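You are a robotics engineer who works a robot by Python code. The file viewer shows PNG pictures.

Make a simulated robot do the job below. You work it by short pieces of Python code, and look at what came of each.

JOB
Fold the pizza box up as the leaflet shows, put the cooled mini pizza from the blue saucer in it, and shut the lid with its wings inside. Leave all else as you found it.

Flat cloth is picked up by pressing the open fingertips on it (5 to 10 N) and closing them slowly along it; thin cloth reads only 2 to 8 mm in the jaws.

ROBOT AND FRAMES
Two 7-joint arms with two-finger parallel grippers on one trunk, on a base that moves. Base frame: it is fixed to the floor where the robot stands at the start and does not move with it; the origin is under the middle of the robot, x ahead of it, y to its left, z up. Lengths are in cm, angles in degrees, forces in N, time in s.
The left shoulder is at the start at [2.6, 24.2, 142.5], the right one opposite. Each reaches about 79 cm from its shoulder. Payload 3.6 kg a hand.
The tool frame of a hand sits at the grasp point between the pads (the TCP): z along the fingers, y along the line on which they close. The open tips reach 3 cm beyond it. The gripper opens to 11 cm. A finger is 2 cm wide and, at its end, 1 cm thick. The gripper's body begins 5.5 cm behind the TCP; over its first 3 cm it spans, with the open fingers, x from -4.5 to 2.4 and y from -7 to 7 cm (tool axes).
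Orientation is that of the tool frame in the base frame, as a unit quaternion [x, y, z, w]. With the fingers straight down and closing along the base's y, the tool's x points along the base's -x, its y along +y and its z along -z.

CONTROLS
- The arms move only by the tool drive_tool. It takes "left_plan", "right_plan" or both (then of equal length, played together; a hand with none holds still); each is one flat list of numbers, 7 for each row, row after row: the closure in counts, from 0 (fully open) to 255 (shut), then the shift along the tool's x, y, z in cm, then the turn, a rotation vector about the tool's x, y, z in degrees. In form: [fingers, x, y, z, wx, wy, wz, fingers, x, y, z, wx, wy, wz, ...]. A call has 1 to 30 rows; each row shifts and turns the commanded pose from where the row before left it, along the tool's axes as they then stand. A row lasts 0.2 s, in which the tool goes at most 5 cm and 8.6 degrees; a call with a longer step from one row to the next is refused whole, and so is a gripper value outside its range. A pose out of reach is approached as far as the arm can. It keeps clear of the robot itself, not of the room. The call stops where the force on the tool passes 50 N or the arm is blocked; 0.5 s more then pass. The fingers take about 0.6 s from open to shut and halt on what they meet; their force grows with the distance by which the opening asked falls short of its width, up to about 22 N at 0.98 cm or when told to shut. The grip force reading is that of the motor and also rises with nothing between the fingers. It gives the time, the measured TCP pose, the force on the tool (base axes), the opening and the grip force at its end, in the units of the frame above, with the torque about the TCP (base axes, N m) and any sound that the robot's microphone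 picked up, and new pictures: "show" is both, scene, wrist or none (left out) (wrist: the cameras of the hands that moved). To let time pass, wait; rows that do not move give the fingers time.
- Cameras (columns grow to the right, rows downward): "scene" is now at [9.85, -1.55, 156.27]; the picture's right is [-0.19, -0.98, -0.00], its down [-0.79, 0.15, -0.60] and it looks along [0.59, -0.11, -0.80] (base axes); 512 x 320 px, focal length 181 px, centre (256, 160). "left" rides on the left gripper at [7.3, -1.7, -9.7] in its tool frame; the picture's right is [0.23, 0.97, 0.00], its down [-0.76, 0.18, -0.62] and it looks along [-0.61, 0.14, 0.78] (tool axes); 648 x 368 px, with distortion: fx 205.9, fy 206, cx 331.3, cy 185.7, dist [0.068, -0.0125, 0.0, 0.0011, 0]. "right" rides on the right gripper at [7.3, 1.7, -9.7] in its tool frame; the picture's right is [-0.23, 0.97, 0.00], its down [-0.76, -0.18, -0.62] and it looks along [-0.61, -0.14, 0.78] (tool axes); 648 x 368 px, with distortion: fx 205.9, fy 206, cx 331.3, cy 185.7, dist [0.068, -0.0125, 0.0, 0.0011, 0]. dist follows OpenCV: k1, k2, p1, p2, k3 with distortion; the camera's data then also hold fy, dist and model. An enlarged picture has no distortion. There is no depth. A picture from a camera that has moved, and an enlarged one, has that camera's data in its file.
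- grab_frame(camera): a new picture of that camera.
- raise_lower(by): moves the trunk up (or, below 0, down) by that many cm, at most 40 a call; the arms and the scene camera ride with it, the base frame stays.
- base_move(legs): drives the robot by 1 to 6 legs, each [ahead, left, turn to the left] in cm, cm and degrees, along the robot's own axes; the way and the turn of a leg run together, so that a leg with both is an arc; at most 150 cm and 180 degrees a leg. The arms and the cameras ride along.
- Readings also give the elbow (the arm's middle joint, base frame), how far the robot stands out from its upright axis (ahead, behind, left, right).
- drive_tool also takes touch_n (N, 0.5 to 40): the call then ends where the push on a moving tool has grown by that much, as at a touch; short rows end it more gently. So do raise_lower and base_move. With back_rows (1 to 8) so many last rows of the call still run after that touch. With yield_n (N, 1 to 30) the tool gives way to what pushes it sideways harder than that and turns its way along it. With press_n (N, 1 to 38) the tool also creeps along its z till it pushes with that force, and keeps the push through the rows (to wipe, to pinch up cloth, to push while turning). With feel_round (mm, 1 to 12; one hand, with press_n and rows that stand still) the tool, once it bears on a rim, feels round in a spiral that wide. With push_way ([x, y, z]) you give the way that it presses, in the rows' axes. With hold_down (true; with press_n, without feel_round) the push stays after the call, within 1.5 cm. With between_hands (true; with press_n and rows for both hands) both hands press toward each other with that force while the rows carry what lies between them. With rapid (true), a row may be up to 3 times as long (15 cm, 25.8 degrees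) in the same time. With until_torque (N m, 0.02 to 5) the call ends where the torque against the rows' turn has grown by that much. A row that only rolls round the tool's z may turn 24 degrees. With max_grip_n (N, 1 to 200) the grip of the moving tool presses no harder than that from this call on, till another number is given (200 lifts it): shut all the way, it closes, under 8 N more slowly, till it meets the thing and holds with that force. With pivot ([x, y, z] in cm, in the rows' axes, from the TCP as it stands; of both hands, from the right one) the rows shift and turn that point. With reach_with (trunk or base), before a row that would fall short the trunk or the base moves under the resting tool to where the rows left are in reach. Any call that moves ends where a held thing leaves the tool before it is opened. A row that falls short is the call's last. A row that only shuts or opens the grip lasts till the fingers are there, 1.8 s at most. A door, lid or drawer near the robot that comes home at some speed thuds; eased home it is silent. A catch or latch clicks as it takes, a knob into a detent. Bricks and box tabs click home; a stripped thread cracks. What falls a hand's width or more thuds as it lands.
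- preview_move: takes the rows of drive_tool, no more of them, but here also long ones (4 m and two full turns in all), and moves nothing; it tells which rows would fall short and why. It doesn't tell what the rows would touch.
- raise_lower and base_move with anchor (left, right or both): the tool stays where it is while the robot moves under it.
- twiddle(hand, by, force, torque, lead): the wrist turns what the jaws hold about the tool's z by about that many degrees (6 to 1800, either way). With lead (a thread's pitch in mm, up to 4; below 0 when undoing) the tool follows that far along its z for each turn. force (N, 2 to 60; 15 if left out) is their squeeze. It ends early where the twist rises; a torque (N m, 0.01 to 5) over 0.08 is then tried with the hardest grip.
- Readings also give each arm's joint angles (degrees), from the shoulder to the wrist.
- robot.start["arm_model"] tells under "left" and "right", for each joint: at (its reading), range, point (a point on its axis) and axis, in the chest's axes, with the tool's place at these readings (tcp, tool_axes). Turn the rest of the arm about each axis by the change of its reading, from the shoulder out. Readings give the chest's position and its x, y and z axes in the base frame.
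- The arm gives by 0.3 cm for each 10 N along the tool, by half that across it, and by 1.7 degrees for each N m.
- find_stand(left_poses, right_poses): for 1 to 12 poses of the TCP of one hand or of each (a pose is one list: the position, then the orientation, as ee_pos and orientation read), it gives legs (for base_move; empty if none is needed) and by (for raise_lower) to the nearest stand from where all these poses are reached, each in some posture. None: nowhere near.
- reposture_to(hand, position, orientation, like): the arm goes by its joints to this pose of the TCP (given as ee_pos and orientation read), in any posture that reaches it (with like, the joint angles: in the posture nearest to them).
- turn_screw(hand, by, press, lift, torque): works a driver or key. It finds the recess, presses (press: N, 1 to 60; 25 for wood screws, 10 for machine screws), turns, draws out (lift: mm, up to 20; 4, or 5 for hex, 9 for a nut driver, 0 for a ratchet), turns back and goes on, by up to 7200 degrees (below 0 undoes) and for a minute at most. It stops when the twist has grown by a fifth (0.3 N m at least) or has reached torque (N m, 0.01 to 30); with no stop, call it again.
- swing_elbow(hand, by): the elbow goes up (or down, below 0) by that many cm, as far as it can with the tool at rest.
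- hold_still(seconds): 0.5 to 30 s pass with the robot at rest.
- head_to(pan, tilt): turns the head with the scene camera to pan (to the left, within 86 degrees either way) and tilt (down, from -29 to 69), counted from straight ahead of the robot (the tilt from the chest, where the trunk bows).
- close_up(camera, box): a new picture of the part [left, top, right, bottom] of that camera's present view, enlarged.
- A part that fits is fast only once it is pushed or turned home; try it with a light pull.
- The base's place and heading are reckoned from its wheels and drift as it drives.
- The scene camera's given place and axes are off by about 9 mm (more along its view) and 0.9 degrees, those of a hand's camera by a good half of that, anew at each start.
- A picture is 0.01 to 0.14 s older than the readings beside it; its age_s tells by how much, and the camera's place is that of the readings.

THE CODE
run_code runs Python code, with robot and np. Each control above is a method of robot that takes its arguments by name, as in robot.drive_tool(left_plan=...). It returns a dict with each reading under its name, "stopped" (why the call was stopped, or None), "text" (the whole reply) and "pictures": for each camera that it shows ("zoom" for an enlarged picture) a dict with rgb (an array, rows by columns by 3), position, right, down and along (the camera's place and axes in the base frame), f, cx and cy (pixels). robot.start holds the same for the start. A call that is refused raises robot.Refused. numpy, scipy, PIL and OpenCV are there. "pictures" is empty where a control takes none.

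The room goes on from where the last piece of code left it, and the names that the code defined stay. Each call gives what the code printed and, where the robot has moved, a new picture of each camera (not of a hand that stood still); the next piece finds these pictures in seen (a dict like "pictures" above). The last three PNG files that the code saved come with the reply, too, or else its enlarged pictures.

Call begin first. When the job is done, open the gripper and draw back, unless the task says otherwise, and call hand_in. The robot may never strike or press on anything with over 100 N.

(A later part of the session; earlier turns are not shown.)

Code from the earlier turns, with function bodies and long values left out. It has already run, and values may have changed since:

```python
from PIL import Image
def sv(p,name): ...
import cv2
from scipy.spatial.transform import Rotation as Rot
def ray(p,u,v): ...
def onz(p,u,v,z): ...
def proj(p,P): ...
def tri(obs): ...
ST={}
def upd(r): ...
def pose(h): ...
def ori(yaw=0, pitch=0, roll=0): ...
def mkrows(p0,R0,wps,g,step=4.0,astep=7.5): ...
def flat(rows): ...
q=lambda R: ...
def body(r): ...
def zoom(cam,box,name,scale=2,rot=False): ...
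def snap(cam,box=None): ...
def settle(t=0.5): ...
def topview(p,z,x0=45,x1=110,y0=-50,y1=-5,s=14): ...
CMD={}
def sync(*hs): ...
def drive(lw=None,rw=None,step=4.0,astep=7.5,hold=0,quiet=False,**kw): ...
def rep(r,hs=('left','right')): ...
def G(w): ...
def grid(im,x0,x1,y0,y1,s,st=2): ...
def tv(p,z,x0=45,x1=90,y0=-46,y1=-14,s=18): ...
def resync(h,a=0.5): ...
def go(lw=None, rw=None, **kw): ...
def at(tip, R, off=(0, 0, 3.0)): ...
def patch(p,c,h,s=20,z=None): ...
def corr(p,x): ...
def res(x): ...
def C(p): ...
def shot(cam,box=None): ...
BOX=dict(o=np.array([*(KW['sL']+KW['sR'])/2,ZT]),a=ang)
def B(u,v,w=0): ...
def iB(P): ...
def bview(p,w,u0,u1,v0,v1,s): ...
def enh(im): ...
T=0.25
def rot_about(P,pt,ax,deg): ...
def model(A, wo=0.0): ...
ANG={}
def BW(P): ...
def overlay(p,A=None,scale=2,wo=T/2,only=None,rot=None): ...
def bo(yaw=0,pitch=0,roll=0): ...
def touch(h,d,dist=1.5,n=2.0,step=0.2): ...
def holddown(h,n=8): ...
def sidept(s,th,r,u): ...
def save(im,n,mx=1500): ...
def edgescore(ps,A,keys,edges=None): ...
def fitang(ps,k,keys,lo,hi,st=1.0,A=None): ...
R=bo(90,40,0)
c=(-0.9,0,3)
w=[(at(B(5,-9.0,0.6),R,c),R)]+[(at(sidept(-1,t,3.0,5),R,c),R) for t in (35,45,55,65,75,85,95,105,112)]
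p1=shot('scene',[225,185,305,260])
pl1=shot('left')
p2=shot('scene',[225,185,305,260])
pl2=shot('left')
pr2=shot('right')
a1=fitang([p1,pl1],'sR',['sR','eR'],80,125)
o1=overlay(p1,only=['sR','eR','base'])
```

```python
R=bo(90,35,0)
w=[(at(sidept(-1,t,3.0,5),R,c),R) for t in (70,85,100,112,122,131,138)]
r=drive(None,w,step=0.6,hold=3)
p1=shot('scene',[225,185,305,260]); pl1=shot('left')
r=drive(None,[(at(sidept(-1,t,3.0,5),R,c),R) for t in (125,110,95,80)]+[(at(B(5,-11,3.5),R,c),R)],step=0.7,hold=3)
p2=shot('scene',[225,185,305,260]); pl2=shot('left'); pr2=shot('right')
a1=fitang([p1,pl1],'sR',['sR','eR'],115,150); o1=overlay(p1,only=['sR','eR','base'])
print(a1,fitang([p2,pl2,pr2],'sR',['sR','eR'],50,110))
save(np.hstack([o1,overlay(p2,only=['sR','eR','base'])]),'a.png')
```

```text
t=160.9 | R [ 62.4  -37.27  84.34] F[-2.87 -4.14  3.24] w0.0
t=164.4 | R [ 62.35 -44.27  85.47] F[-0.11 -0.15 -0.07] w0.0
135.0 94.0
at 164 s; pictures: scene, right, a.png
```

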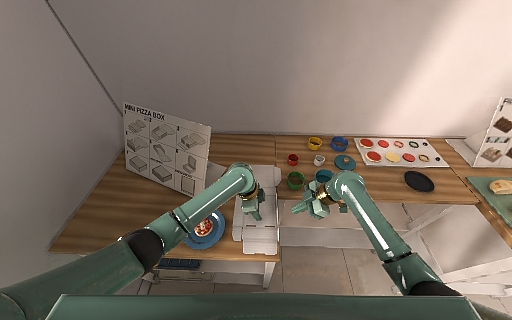

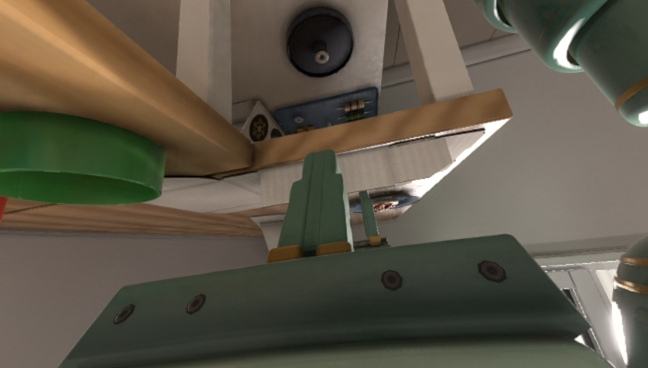

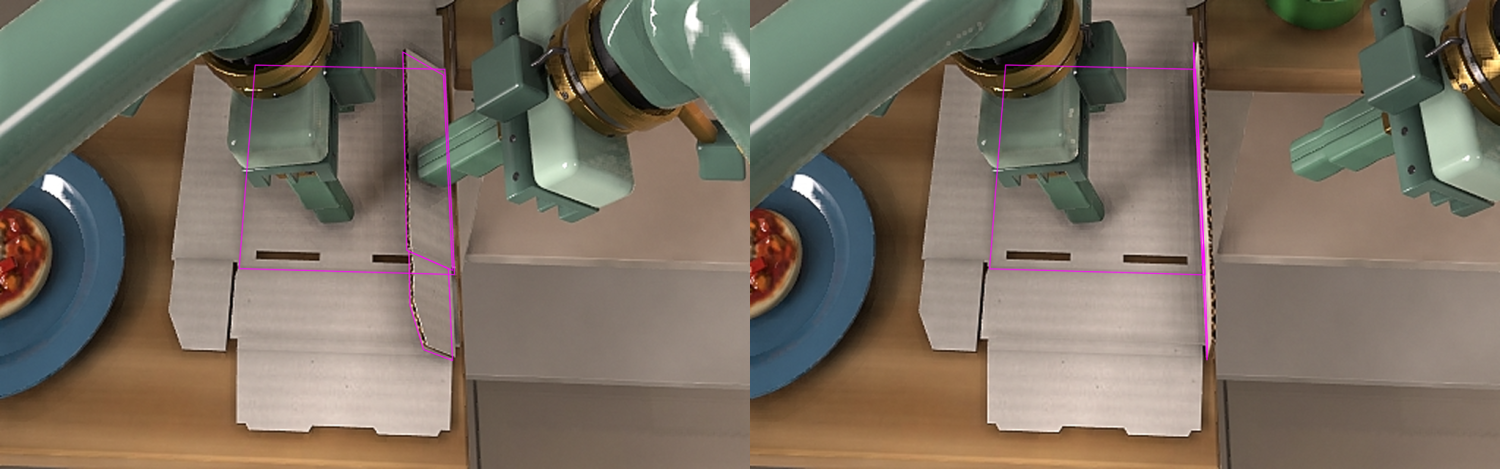

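```python
ANG['sR']=88
sync('left'); P,R=CMD['left']
go([(P+[0,0,1.5],None),(at(B(6,8,5),bo(-90,2,0)),bo(-90,2,0),255),(at(B(6,11.6,1),bo(-90,2,0)),None)],None,hold=1)
R=bo(90,15,0)
go(None,[(at(B(6,-11,7),R,(0.9,0,3)),R),(at(B(6,-1.5,7),R,(0.9,0,3)),R,G(6)),(at(B(6,-1.5,1),R,(0.9,0,3)),R)],hold=1)
touch('right',[0,0,-1]); print(iB(pose('right')[0]+pose('right')[1].apply([0.9,0,3])))
r=holddown('right',24)
touch('left',[0,0,-1]); print(iB(pose('left')[0]+pose('left')[1].apply([0.9,0,3])))
save(overlay(shot('left')),'a.png')
```

```text
!! left off by 0.62
t=166.1 | L [ 64.08 -18.73  83.63] F[-0.2 -0.1  0.7] w0.0
t=168.3 | R [ 63.61 -32.13  84.31] F[-0.1  0.3  0. ] w5.96
t=170.0 | R [ 63.68 -32.2   83.4 ] F[0.2 0.3 1.7] w5.96
   > stopped in row 6 (right hand): the force on the tool changed by as much as was asked; the commanded pose now lies on the row's line, as far along as the tool got
[ 6.04 -1.57  0.12]
t=171.2 | R [ 63.68 -32.21  83.36] F[-1.66 -2.73 18.93] w5.94
t=172.8 | L [ 63.95 -18.73  82.99] F[-0.4 -0.1  1.1] w0.0
   > stopped in row 5 (left hand): the force on the tool changed by as much as was asked; the commanded pose now lies on the row's line, as far along as the tool got
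[ 6.01 12.8  -0.19]
at 173 s; pictures: scene, right, left, a.png
```

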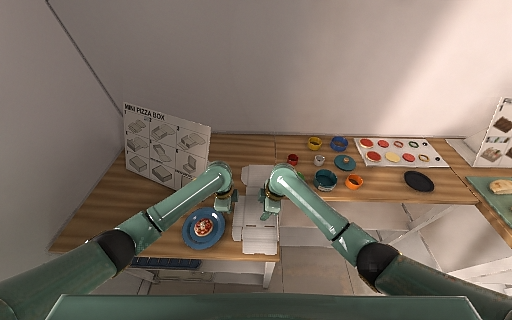

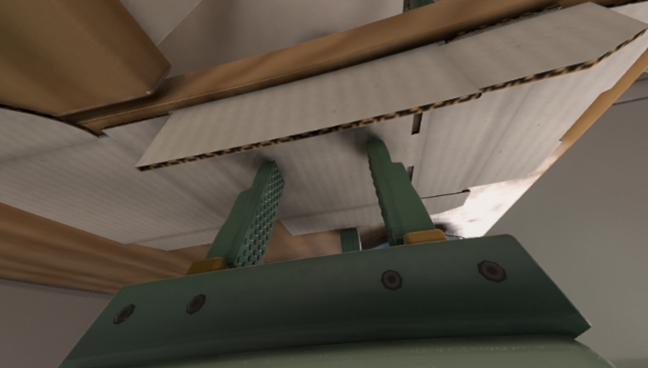

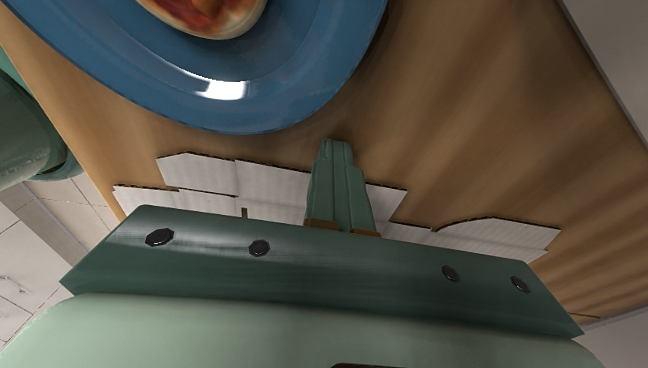

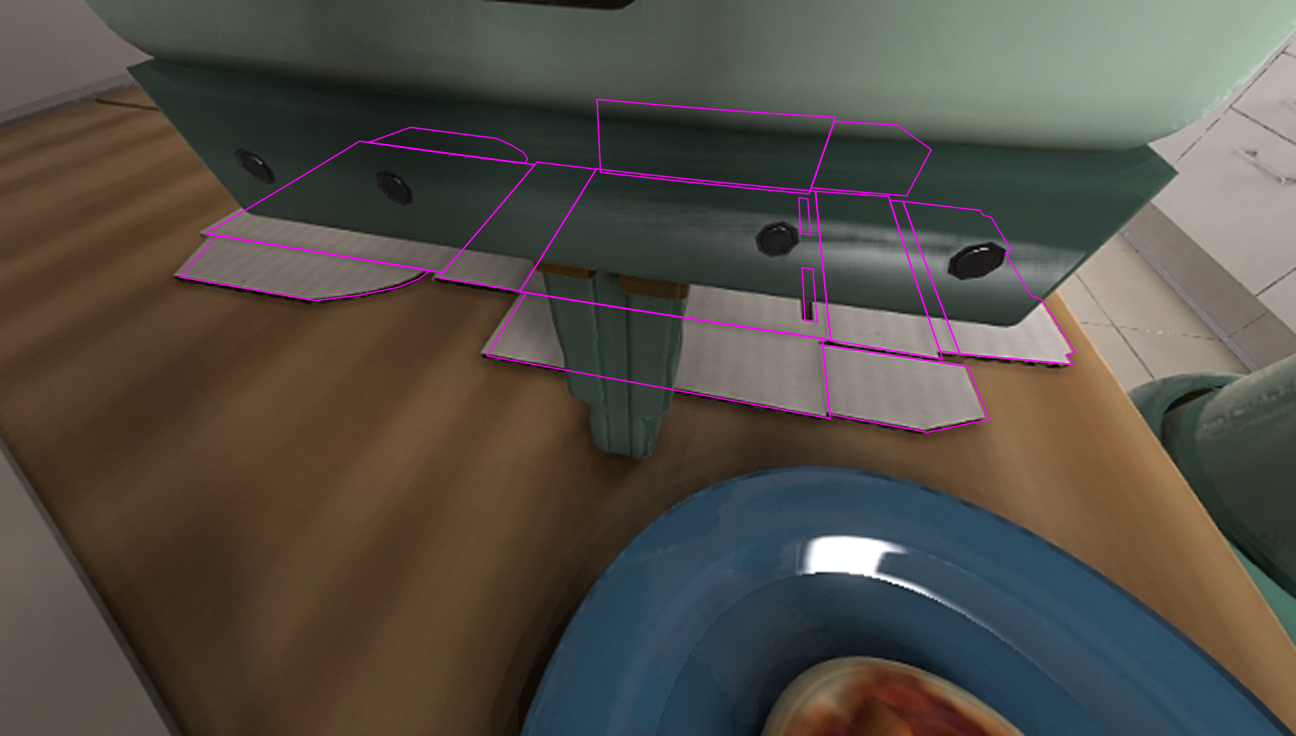

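```python
def go(lw=None,rw=None,**kw):
    r=drive(lw,rw,**kw)
    for h,w in (('left',lw),('right',rw)):
        if w is not None:
            e=np.linalg.norm(pose(h)[0]-CMD[h][0]); resync(h,0.5 if e<0.25 else 0.85)
    return r
def bd(d): return Rot.from_euler('z',BOX['a'],degrees=True).apply(d)
def tip(h,c): P,R=pose(h); return iB(P+R.apply(c))
def mv(h,w,**kw): return drive(w if h=='left' else None,w if h=='right' else None,**kw)
def gv(h,w,**kw): return go(w if h=='left' else None,w if h=='right' else None,**kw)
r=settle(); rep(r); print(tip('left',c)); sync('left')
r=touch('left',bd([0,-1,0]),1.6,4.0,0.15); print(tip('left',c))
P,R=CMD['left']
r=mv('left',[(P,None,None,5)],press_n=7,push_way=[float(a) for a in R.inv().apply(bd([0,-1,0]))]); print(tip('left',c))
save(overlay(shot('scene',[215,185,295,260])),'a.png')
```

```text
t=173.3 | L [ 63.95 -18.73  82.99] F[-0.21 -0.61  1.66] w0.0 | R [ 63.68 -32.21  83.36] F[-2.52 -3.4  22.74] w5.94
[ 6.01 11.   -0.13]
t=174.4 | L [ 63.96 -18.7   83.  ] F[-1.  -0.5  3.2] w0.0
   > stopped in row 3 (left hand): the force on the tool changed by as much as was asked; the commanded pose now lies on the row's line, as far along as the tool got
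[ 6.02 11.03 -0.12]
t=175.7 | L [ 64.13 -19.09  83.09] F[-1.76  4.24  5.76] w0.0
[ 6.2  10.66 -0.03]
at 176 s; pictures: scene, left, a.png
```

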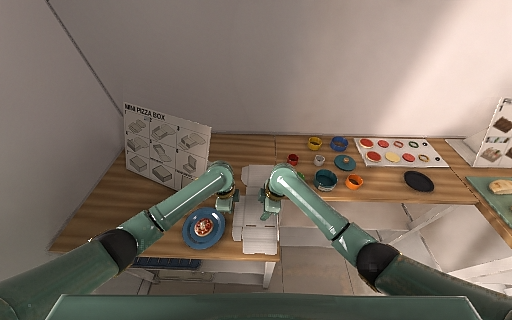

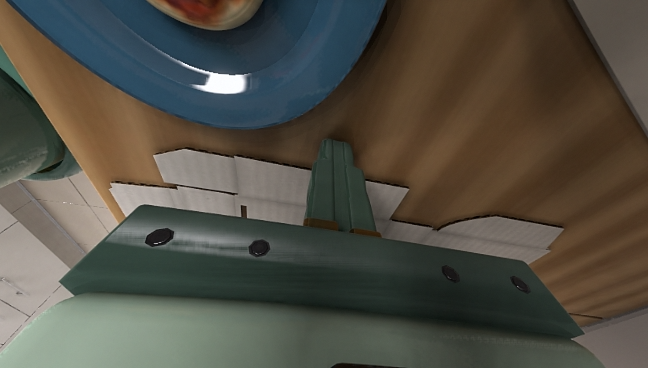

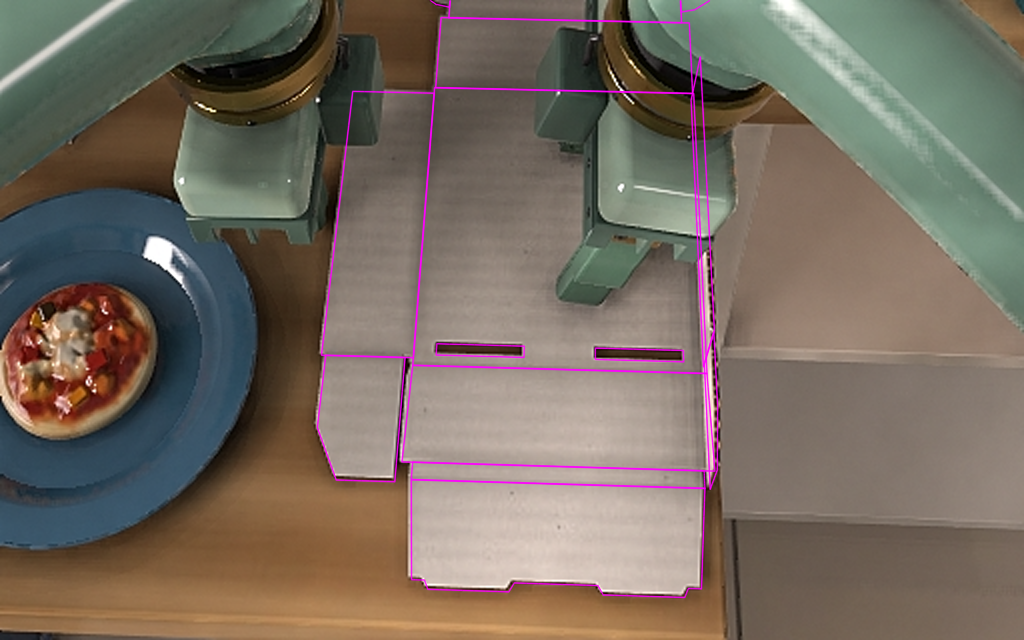

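```python
pw=lambda h,d:[float(a) for a in CMD[h][1].inv().apply(d)]
P,R=CMD['left']
r=mv('left',[(P+bd([0,-0.2,0.12]),None,None,8)],press_n=8,push_way=pw('left',bd([0,-1,0])),hold=2); print(tip('left',c))
```

```text
t=177.9 | L [ 64.15 -19.53  82.97] F[0.19 8.41 3.46] w0.0
[ 6.24 10.24 -0.16]
at 178 s; pictures: scene, left
```

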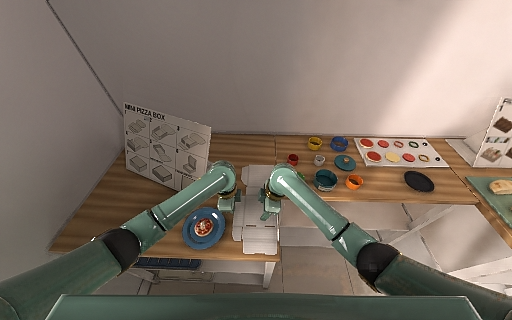

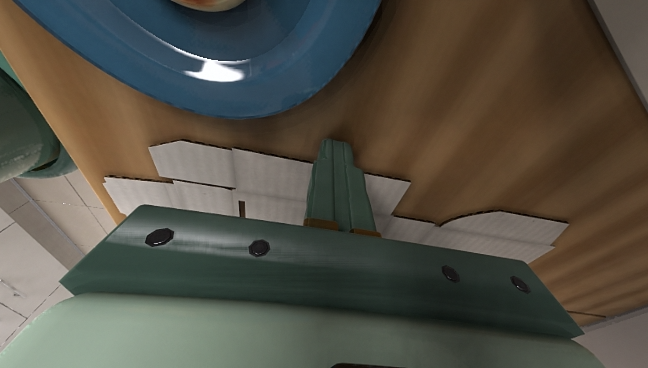

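```python
def arcseg(h,s,t0,t1,r=3.9,n=14,F=8):
    P,R=CMD[h]; f=lambda t:np.array([0,s*r*np.cos(np.radians(t)),r*np.sin(np.radians(t))])
    w=[(P+bd(f(t)-f(t0)),None) for t in np.linspace(t0,t1,n+1)[1:]]
    d=-f((t0+t1)/2*0.8)/r
    return mv(h,w,press_n=F,push_way=pw(h,bd(d)),hold=2)
r=arcseg('left',1,0,16); print(tip('left',c))
pl=shot('left'); print(fitang([pl],'sL',['sL','eL'],0,30)); save(overlay(pl),'a.png')
```

```text
t=181.6 | L [ 64.09 -22.01  83.86] F[ 0.12 -0.04  0.17] w0.0
[6.23 7.73 0.74]
1.0
at 182 s; pictures: scene, left, a.png
```

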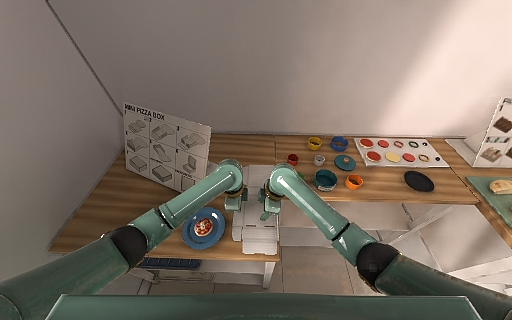

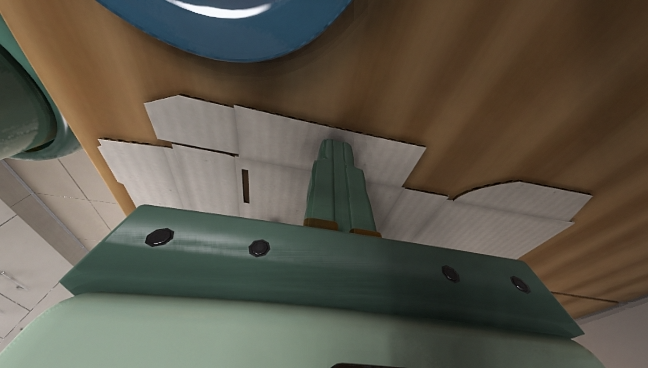

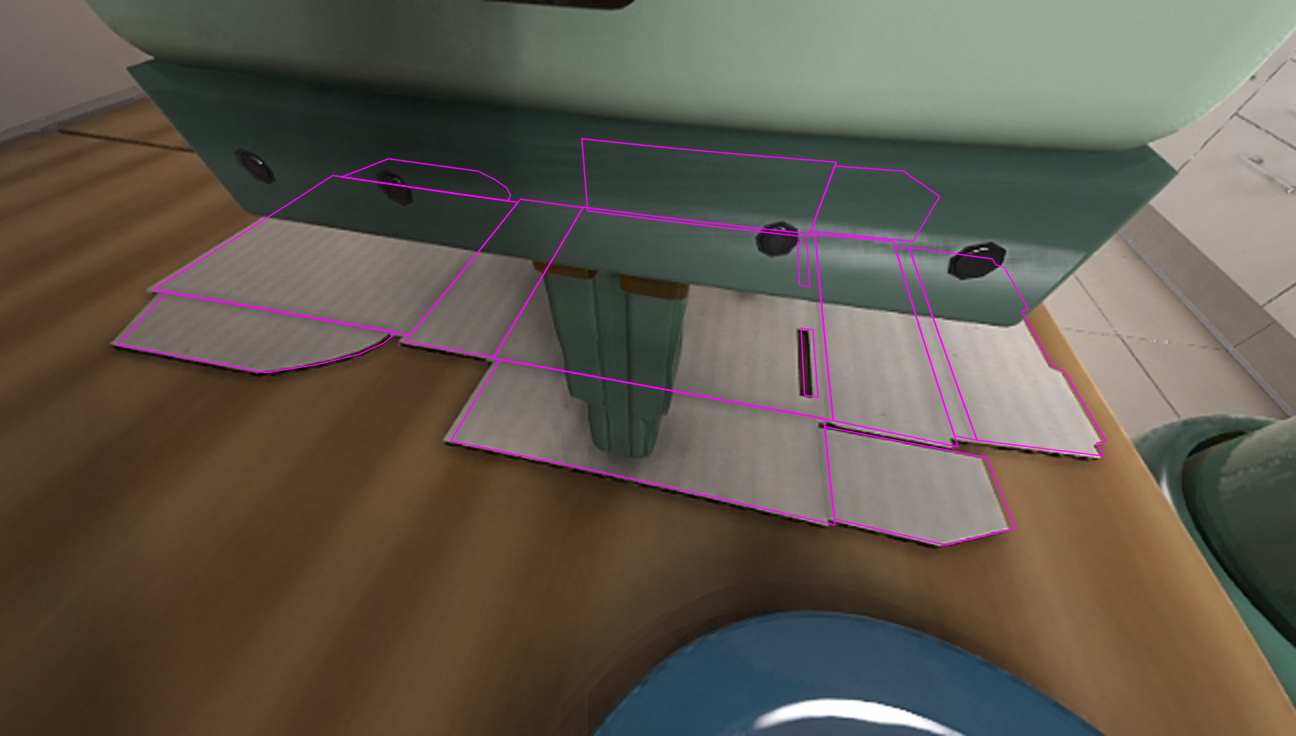

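```python
R=bo(0,0,-6); cp=(0,2.0,3)
P,_=CMD['left']
go([(P+[0,0,3],None),(at(B(8,12,4),bo(-90,2,0)),None)],None)
sync('right'); P,_=CMD['right']; Rr=bo(90,25,0)
go(None,[(P+[0,0,1.8],None),(at(B(6,-2.5,1.2),Rr,(0.9,0,3)),Rr)],hold=1)
touch('right',[0,0,-1]); print(tip('right',(0.9,0,3)))
r=holddown('right',28)
go([(at(B(8,10.6,4),R,cp),R,G(4)),(at(B(8,10.6,0.8),R,cp),R)],None,hold=2)
touch('left',[0,0,-1]); settle(); print(tip('left',cp),tip('left',(0,-2,3)))
save(overlay(shot('left')),'a.png')
```

```text
t=183.2 | L [ 65.96 -18.77  87.29] F[ 0.5  0.6 -0.6] w0.0
  !! right off by 1.0
t=185.1 | R [ 63.38 -33.65  83.48] F[-0.5  0.1  0. ] w5.95
t=186.1 | R [ 63.46 -33.57  83.44] F[-0.2  1.   1.9] w5.95
   > stopped in row 3 (right hand): the force on the tool changed by as much as was asked; the commanded pose now lies on the row's line, as far along as the tool got
[ 5.85 -2.38  0.19]
t=187.3 | R [ 63.45 -33.59  83.33] F[-4.23 -1.32 21.29] w5.95
t=190.9 | L [ 65.81 -21.72  84.07] F[ 0.2 -0.3 -0.9] w3.99
t=192.7 | L [ 65.9  -21.8   83.32] F[-0.5 -0.9  0.2] w3.99
   > stopped in row 6 (left hand): the force on the tool changed by as much as was asked; the commanded pose now lies on the row's line, as far along as the tool got
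[ 8.04 10.66 -0.02] [8.03 6.68 0.39]
at 193 s; pictures: scene, right, left, a.png
```

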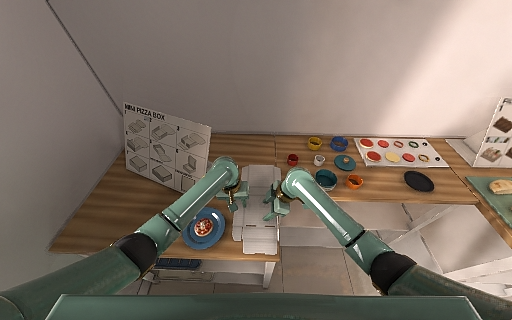

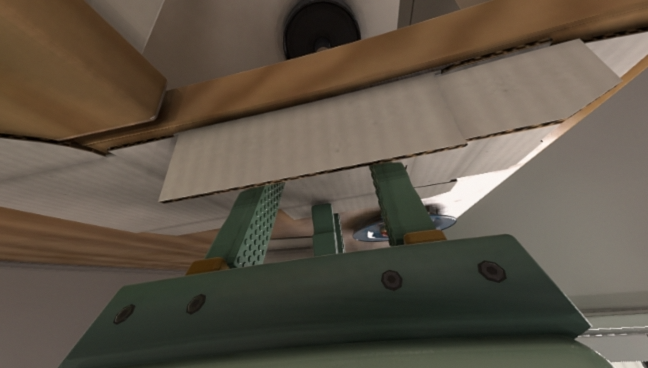

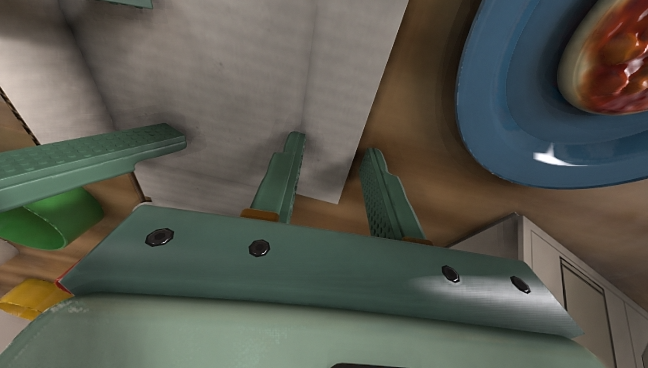

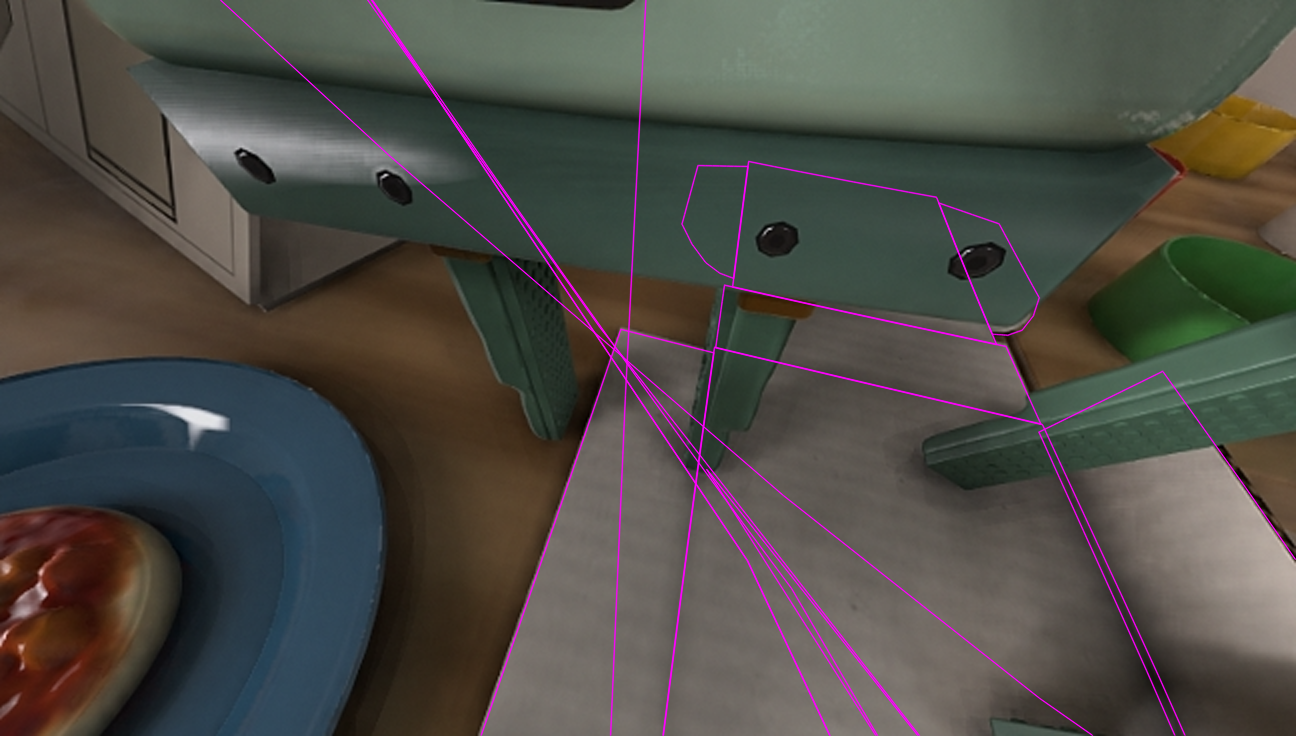

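```python
def overlay(p,A=None,scale=2,wo=T/2,only=None,rot=None):
    A=ANG if A is None else A
    im=cv2.resize(p['rgb'],None,fx=scale,fy=scale,interpolation=cv2.INTER_CUBIC)
    for k,P in model(A,wo).items():
        if only and k not in only: continue
        P=BW(P); Q=np.concatenate([np.linspace(P[i],P[(i+1)%len(P)],12) for i in range(len(P))])
        D=Q-p['position']; ok=(D@p['along'])/np.linalg.norm(D,axis=1)>0.47
        uv=(proj(p,Q)+0.5)*scale-0.5
        for j in range(len(Q)-1):
            if ok[j] and ok[j+1] and np.abs(uv[j:j+2]).max()<5000:
                cv2.line(im,tuple((uv[j]*16).astype(int)),tuple((uv[j+1]*16).astype(int)),(255,0,255),1,cv2.LINE_AA,4)
    if (p['cam']!='scene' if rot is None else rot): im=im[::-1,::-1]
    return np.ascontiguousarray(im)
sync('left'); P,R=CMD['left']
r=mv('left',[(P+bd([0,-0.3,0.0]),None,None,6)],press_n=9,push_way=pw('left',bd([0,-1,0])),hold=5); print(tip('left',cp))
r=arcseg('left',1,0,10,n=8,F=9); print(tip('left',cp))
pl=shot('left'); print(fitang([pl],'sL',['sL'],0,30)); save(overlay(pl),'a.png')
```

```text
t=195.5 | L [ 65.77 -22.61  83.13] F[-0.48  8.38  0.5 ] w4.16
[ 7.93  9.89 -0.19]
t=197.7 | L [ 65.8  -22.55  83.76] F[-0.67  8.67 -0.6 ] w4.2
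[7.95 9.95 0.44]
14.0
at 198 s; pictures: scene, left, a.png
```

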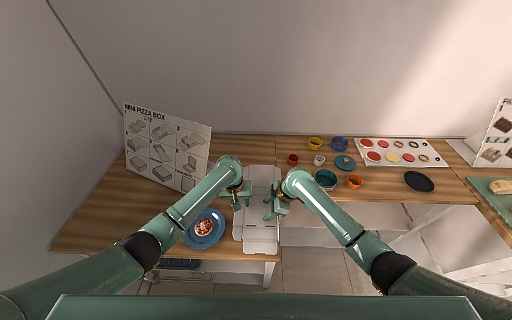

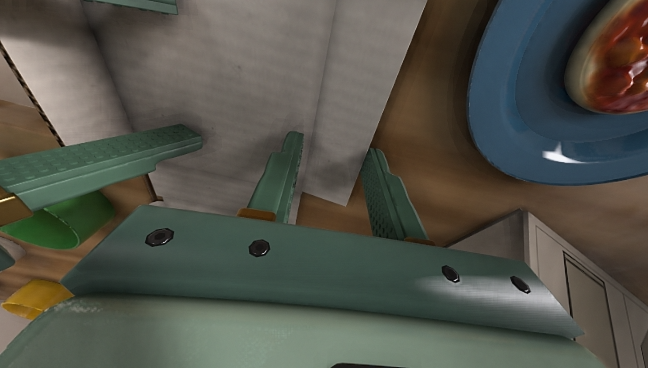

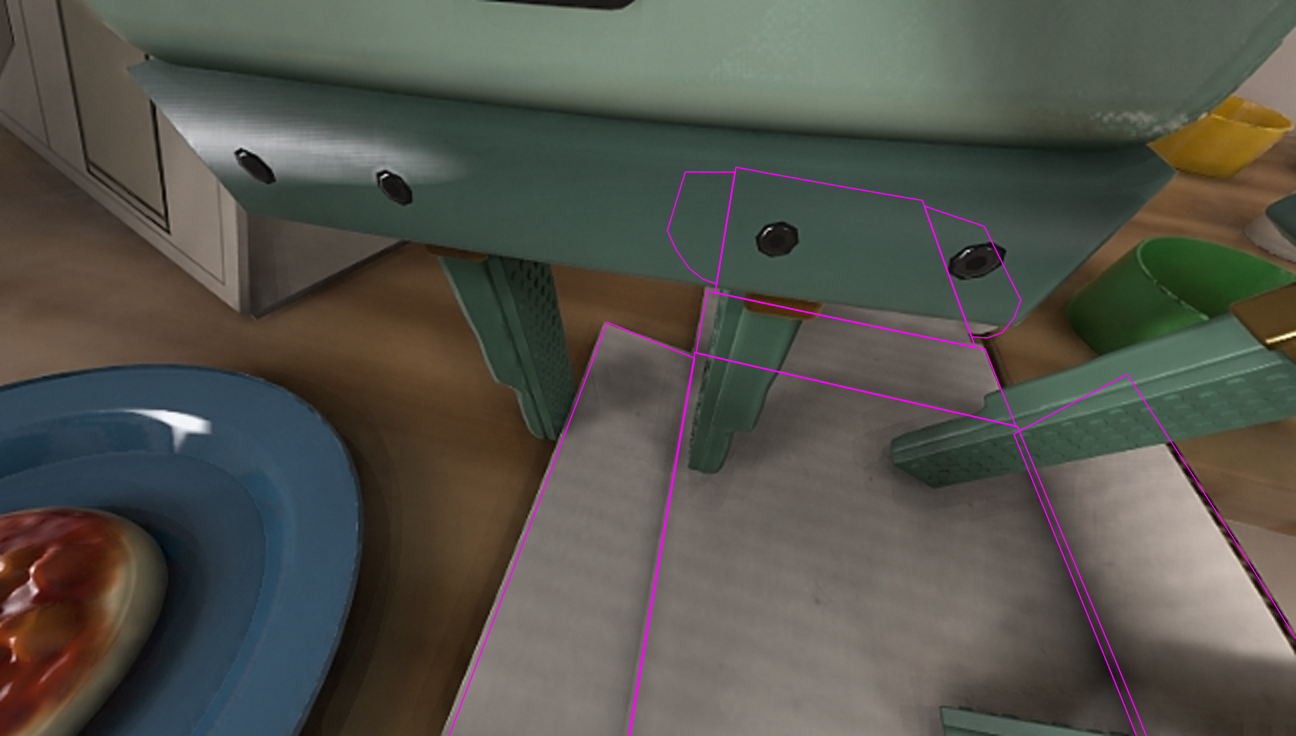

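```python
def arcseg(h,s,t0,t1,r=3.9,n=14,F=8,k=0.6):
    P,R=CMD[h]; f=lambda t:np.array([0,s*r*np.cos(np.radians(t)),r*np.sin(np.radians(t))])
    w=[(P+bd(f(t)-f(t0)),None) for t in np.linspace(t0,t1,n+1)[1:]]
    d=-f((t0+t1)/2*k)/r
    return mv(h,w,press_n=F,push_way=pw(h,bd(d)),hold=1)
for t0,t1,F in ((10,22,9),(22,34,9),(34,46,8)):
    r=arcseg('left',1,t0,t1,n=7,F=F); tp=tip('left',cp); print(tp, np.hypot(tp[1]-6.15,tp[2]))
    if np.hypot(tp[1]-6.15,tp[2])<3.3: break
pl=shot('left'); print(fitang([pl],'sL',['sL'],0,70)); save(overlay(pl),'a.png')
```

```text
t=199.5 | L [ 65.85 -22.8   84.64] F[ 2.3  9.9 -1.6] w4.2
[8.01 9.7  1.32] 3.7922820152417023
t=201.6 | L [ 65.79 -25.12  84.89] F[ 0.6 -0.7 -0.1] w4.01
[8.01 7.34 1.55] 1.9524661074823
8.0
at 202 s; pictures: scene, left, a.png
```

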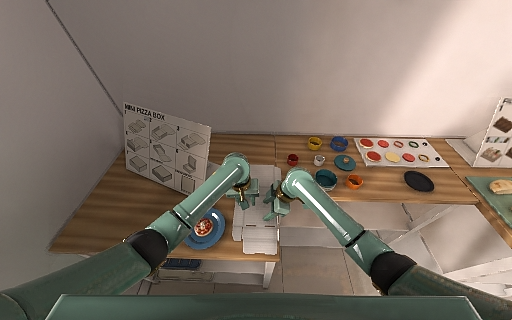

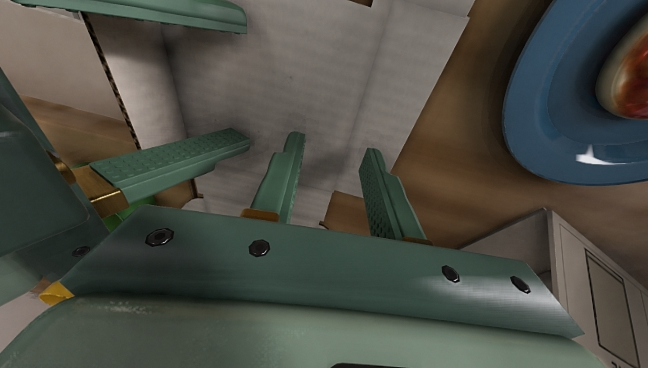

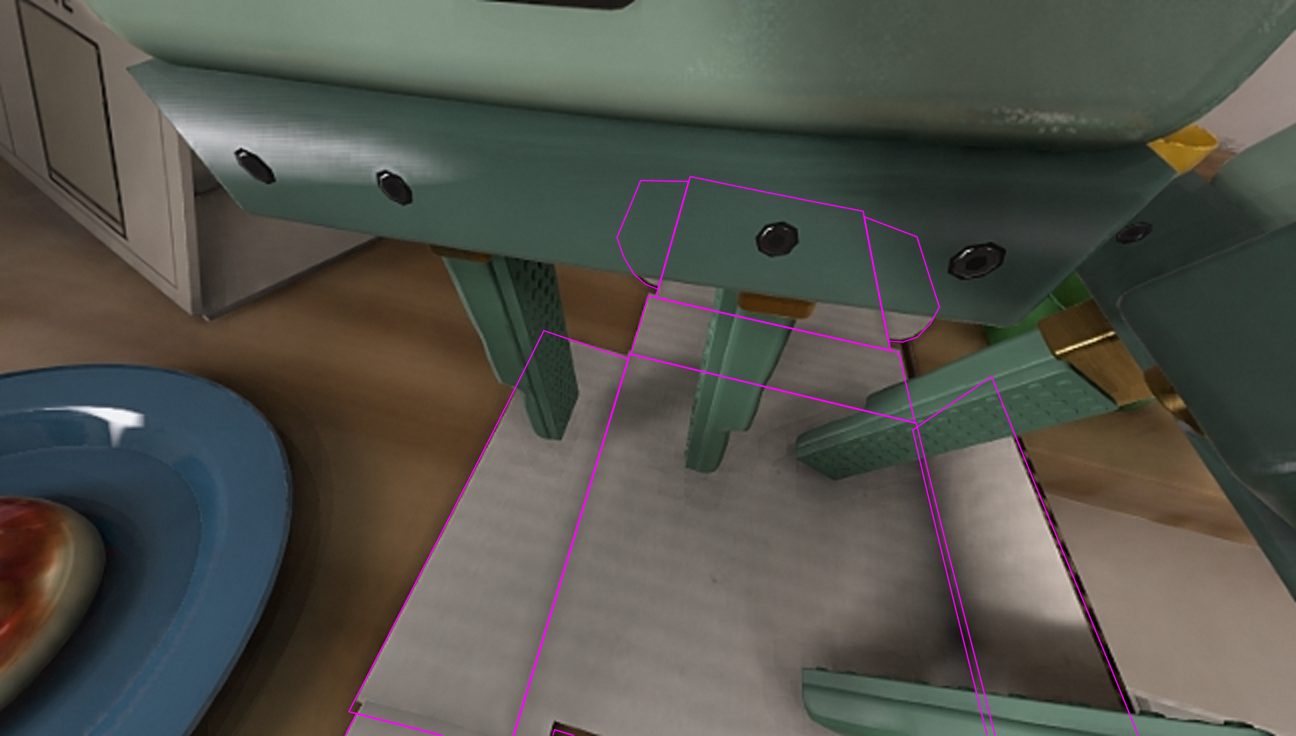

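```python
sync('left'); R=bo(0,0,-13)
go([(at(B(8,10.8,1.8),CMD['left'][1],cp),None),(at(B(8,10.8,0.8),R,cp),R)],None,hold=1)
touch('left',[0,0,-1]); settle(); print(tip('left',cp)); sync('left')
pl=shot('left'); pr=shot('right'); ps=shot('scene',[215,200,265,250])
print(fitang([pl,ps],'sL',['sL','eL'],0,20)); save(overlay(ps),'a.png')
```

```text
t=202.3 | L [ 65.78 -21.27  84.49] F[ 0.2  0.8 -0.4] w4.01
t=204.1 | L [ 65.79 -21.24  83.55] F[ 0.7 -0.1 -0.5] w4.01
   > stopped in row 7 (left hand): the force on the tool changed by as much as was asked; the commanded pose now lies on the row's line, as far along as the tool got
[ 7.87 10.57  0.08]
6.0
at 205 s; pictures: scene, left, a.png
```

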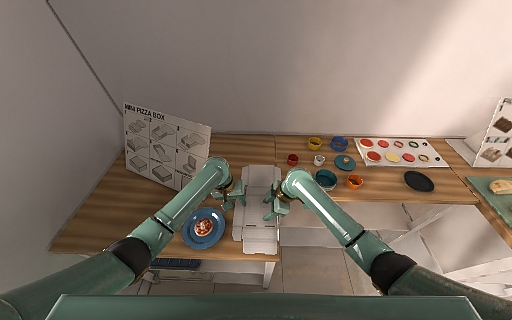

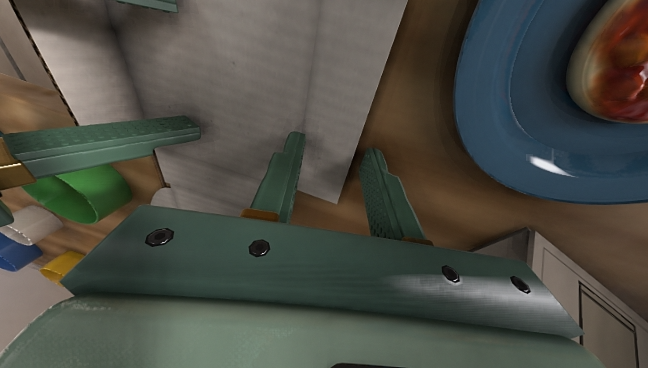

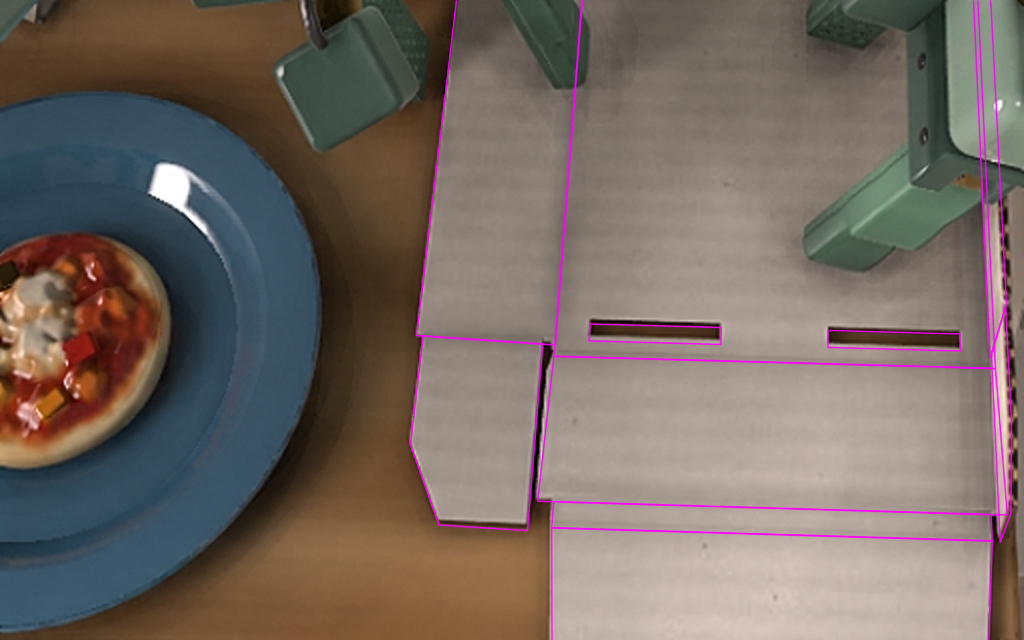

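```python
P,R=CMD['left']
r=mv('left',[(P+bd([0,-0.4,0.0]),None,None,4)],press_n=9,push_way=pw('left',bd([0,-1,0])),hold=3); print(tip('left',cp))
for t0,t1,F in ((5,24,10),(24,38,10)):
    r=arcseg('left',1,t0,t1,n=5,F=F,k=0.6); tp=tip('left',cp); print(tp, np.hypot(tp[1]-6.15,tp[2]))
    if np.hypot(tp[1]-6.15,tp[2])<3.3: break
pl=shot('left'); print(fitang([pl],'sL',['sL'],0,70)); save(overlay(pl),'a.png')
```

```text
t=206.2 | L [ 65.82 -22.15  83.68] F[-0.77  8.9   0.6 ] w4.22
[7.93 9.95 0.17]
t=207.8 | L [ 65.8  -23.75  84.59] F[-0.6  0.1 -0.1] w4.02
[7.96 8.3  1.06] 2.3983721520837715
10.0
at 208 s; pictures: scene, left, a.png
```

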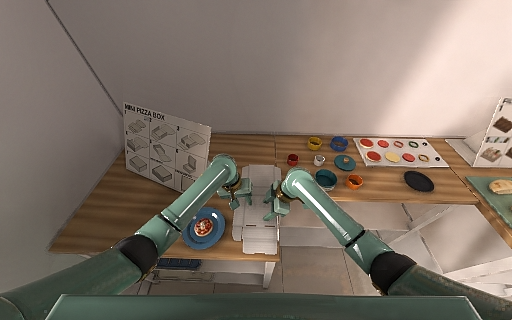

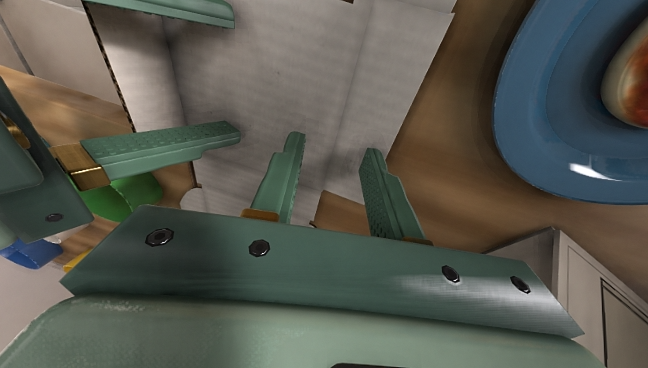

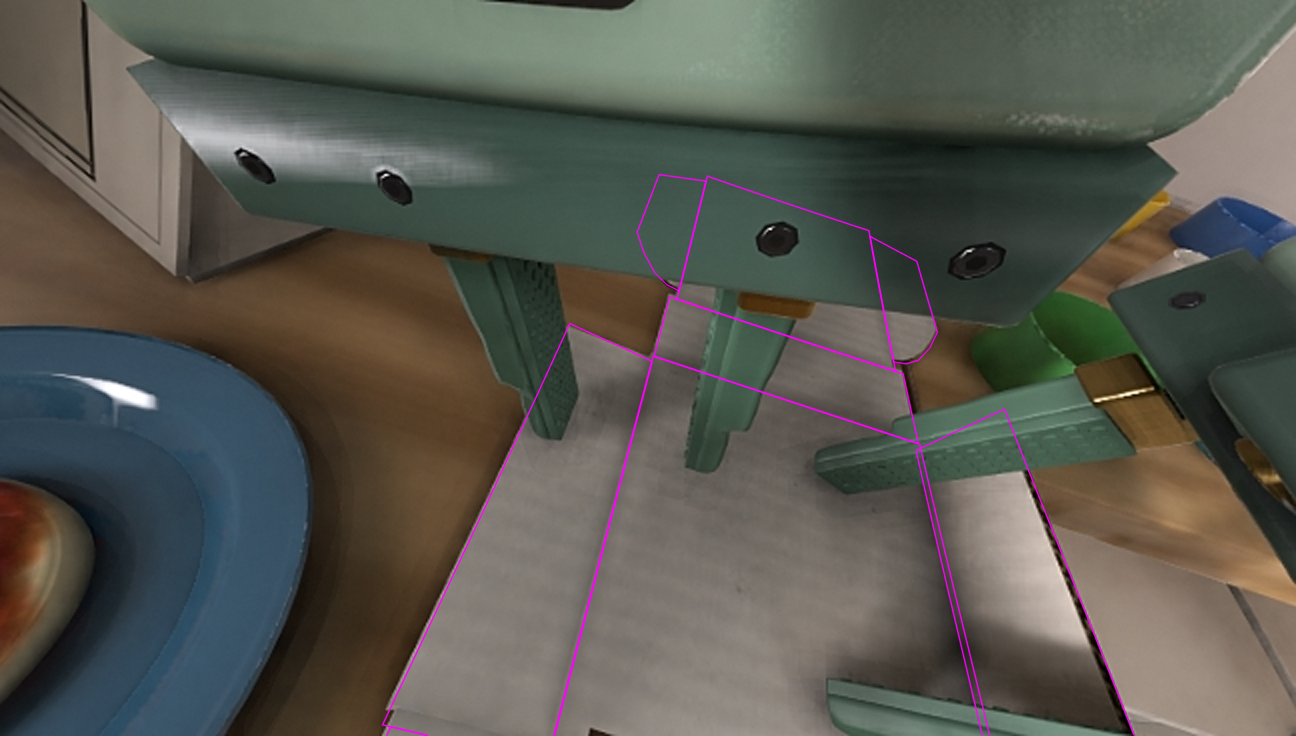

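```python
sync('left'); R=bo(0,0,-5); cp=(0,2.5,3)
go([(at(B(8,11.3,1.5),CMD['left'][1],cp),None,G(5)),(at(B(8,10.5,0.7),R,cp),R)],None,hold=2)
touch('left',[0,0,-1],n=3); r=settle(); rep(r,['left']); print(tip('left',cp)); sync('left')
pl=shot('left'); uv=proj(pl,[B(8,10,0.2)])[0]
z=shot('left',[uv[0]-54,uv[1]-30,uv[0]+54,uv[1]+70]); ANG['sL']=0
save(overlay(z,only=['sL']),'a.png')
```

```text
t=209.0 | L [ 65.85 -22.42  84.23] F[ 0.14 -0.17  0.  ] w4.97
t=210.9 | L [ 65.81 -22.46  83.35] F[-0.1 -0.6  1.7] w4.97
   > stopped in row 7 (left hand): the force on the tool changed by as much as was asked; the commanded pose now lies on the row's line, as far along as the tool got
t=211.4 | L [ 65.81 -22.46  83.35] F[0.31 0.16 1.41] w5.0
[ 7.95 10.53 -0.02]
at 211 s; pictures: scene, left, a.png
```

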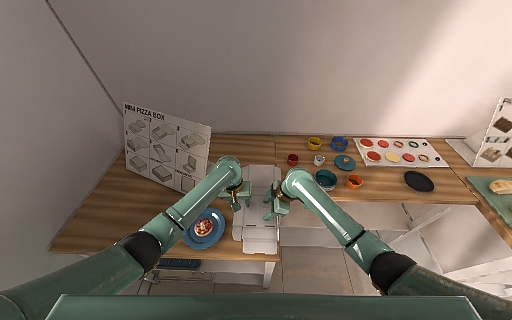

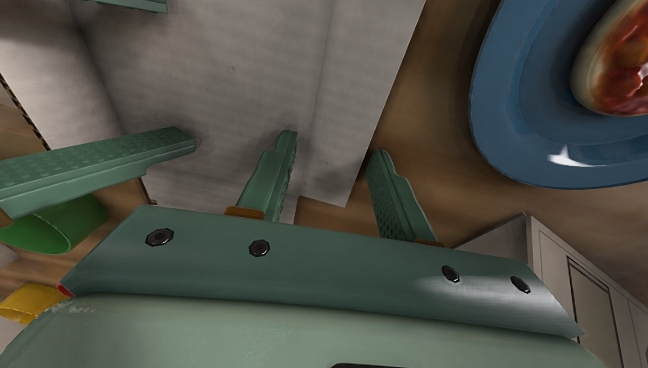

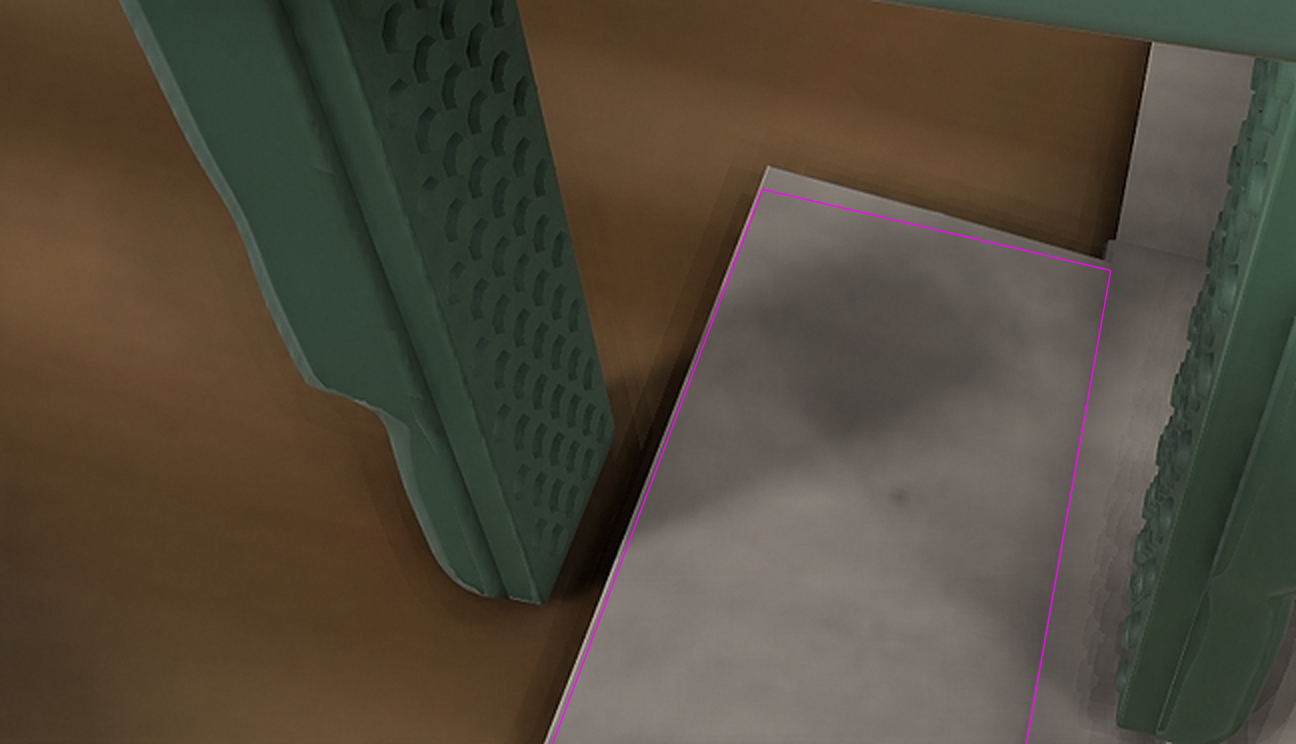

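```python
P,R=CMD['left']
r=mv('left',[(P+bd([0,-0.4,-0.1]),None,None,4)],press_n=14,push_way=pw('left',bd([0,-1,0])),hold=3); print(tip('left',cp))
for t0,t1,F in ((0,12,14),(12,22,14),(22,31,13),(31,40,11)):
    r=arcseg('left',1,t0,t1,n=4,F=F,k=0.6); tp=tip('left',cp); print(tp, np.hypot(tp[1]-6.15,tp[2]))
    if np.hypot(tp[1]-6.15,tp[2])<3.1: break
pl=shot('left'); uv=proj(pl,[B(8,9,2)])[0]
z=shot('left',[uv[0]-70,uv[1]-40,uv[0]+70,uv[1]+70])
print(fitang([pl,z],'sL',['sL'],0,70)); save(overlay(z),'a.png')
```

```text
t=213.4 | L [ 65.86 -23.24  83.14] F[-2.75 14.05  5.01] w5.36
[ 8.01  9.85 -0.16]
t=214.8 | L [ 65.89 -23.45  84.07] F[ 0.5 14.4  0. ] w5.3
[8.04 9.61 0.75] 3.5404855789789487
t=216.1 | L [ 65.91 -23.58  84.72] F[ 0.8 12.2 -0.1] w5.29
[8.07 9.49 1.4 ] 3.620130662488108
t=217.2 | L [ 65.79 -23.79  85.3 ] F[-0.5 11.8  2.7] w5.29
[7.96 9.28 1.99] 3.7084648512110805
t=218.5 | L [ 65.76 -24.23  85.86] F[0.5 8.6 1.5] w5.21
[7.94 8.82 2.53] 3.681877741379767
42.0
at 219 s; pictures: scene, left, a.png
```

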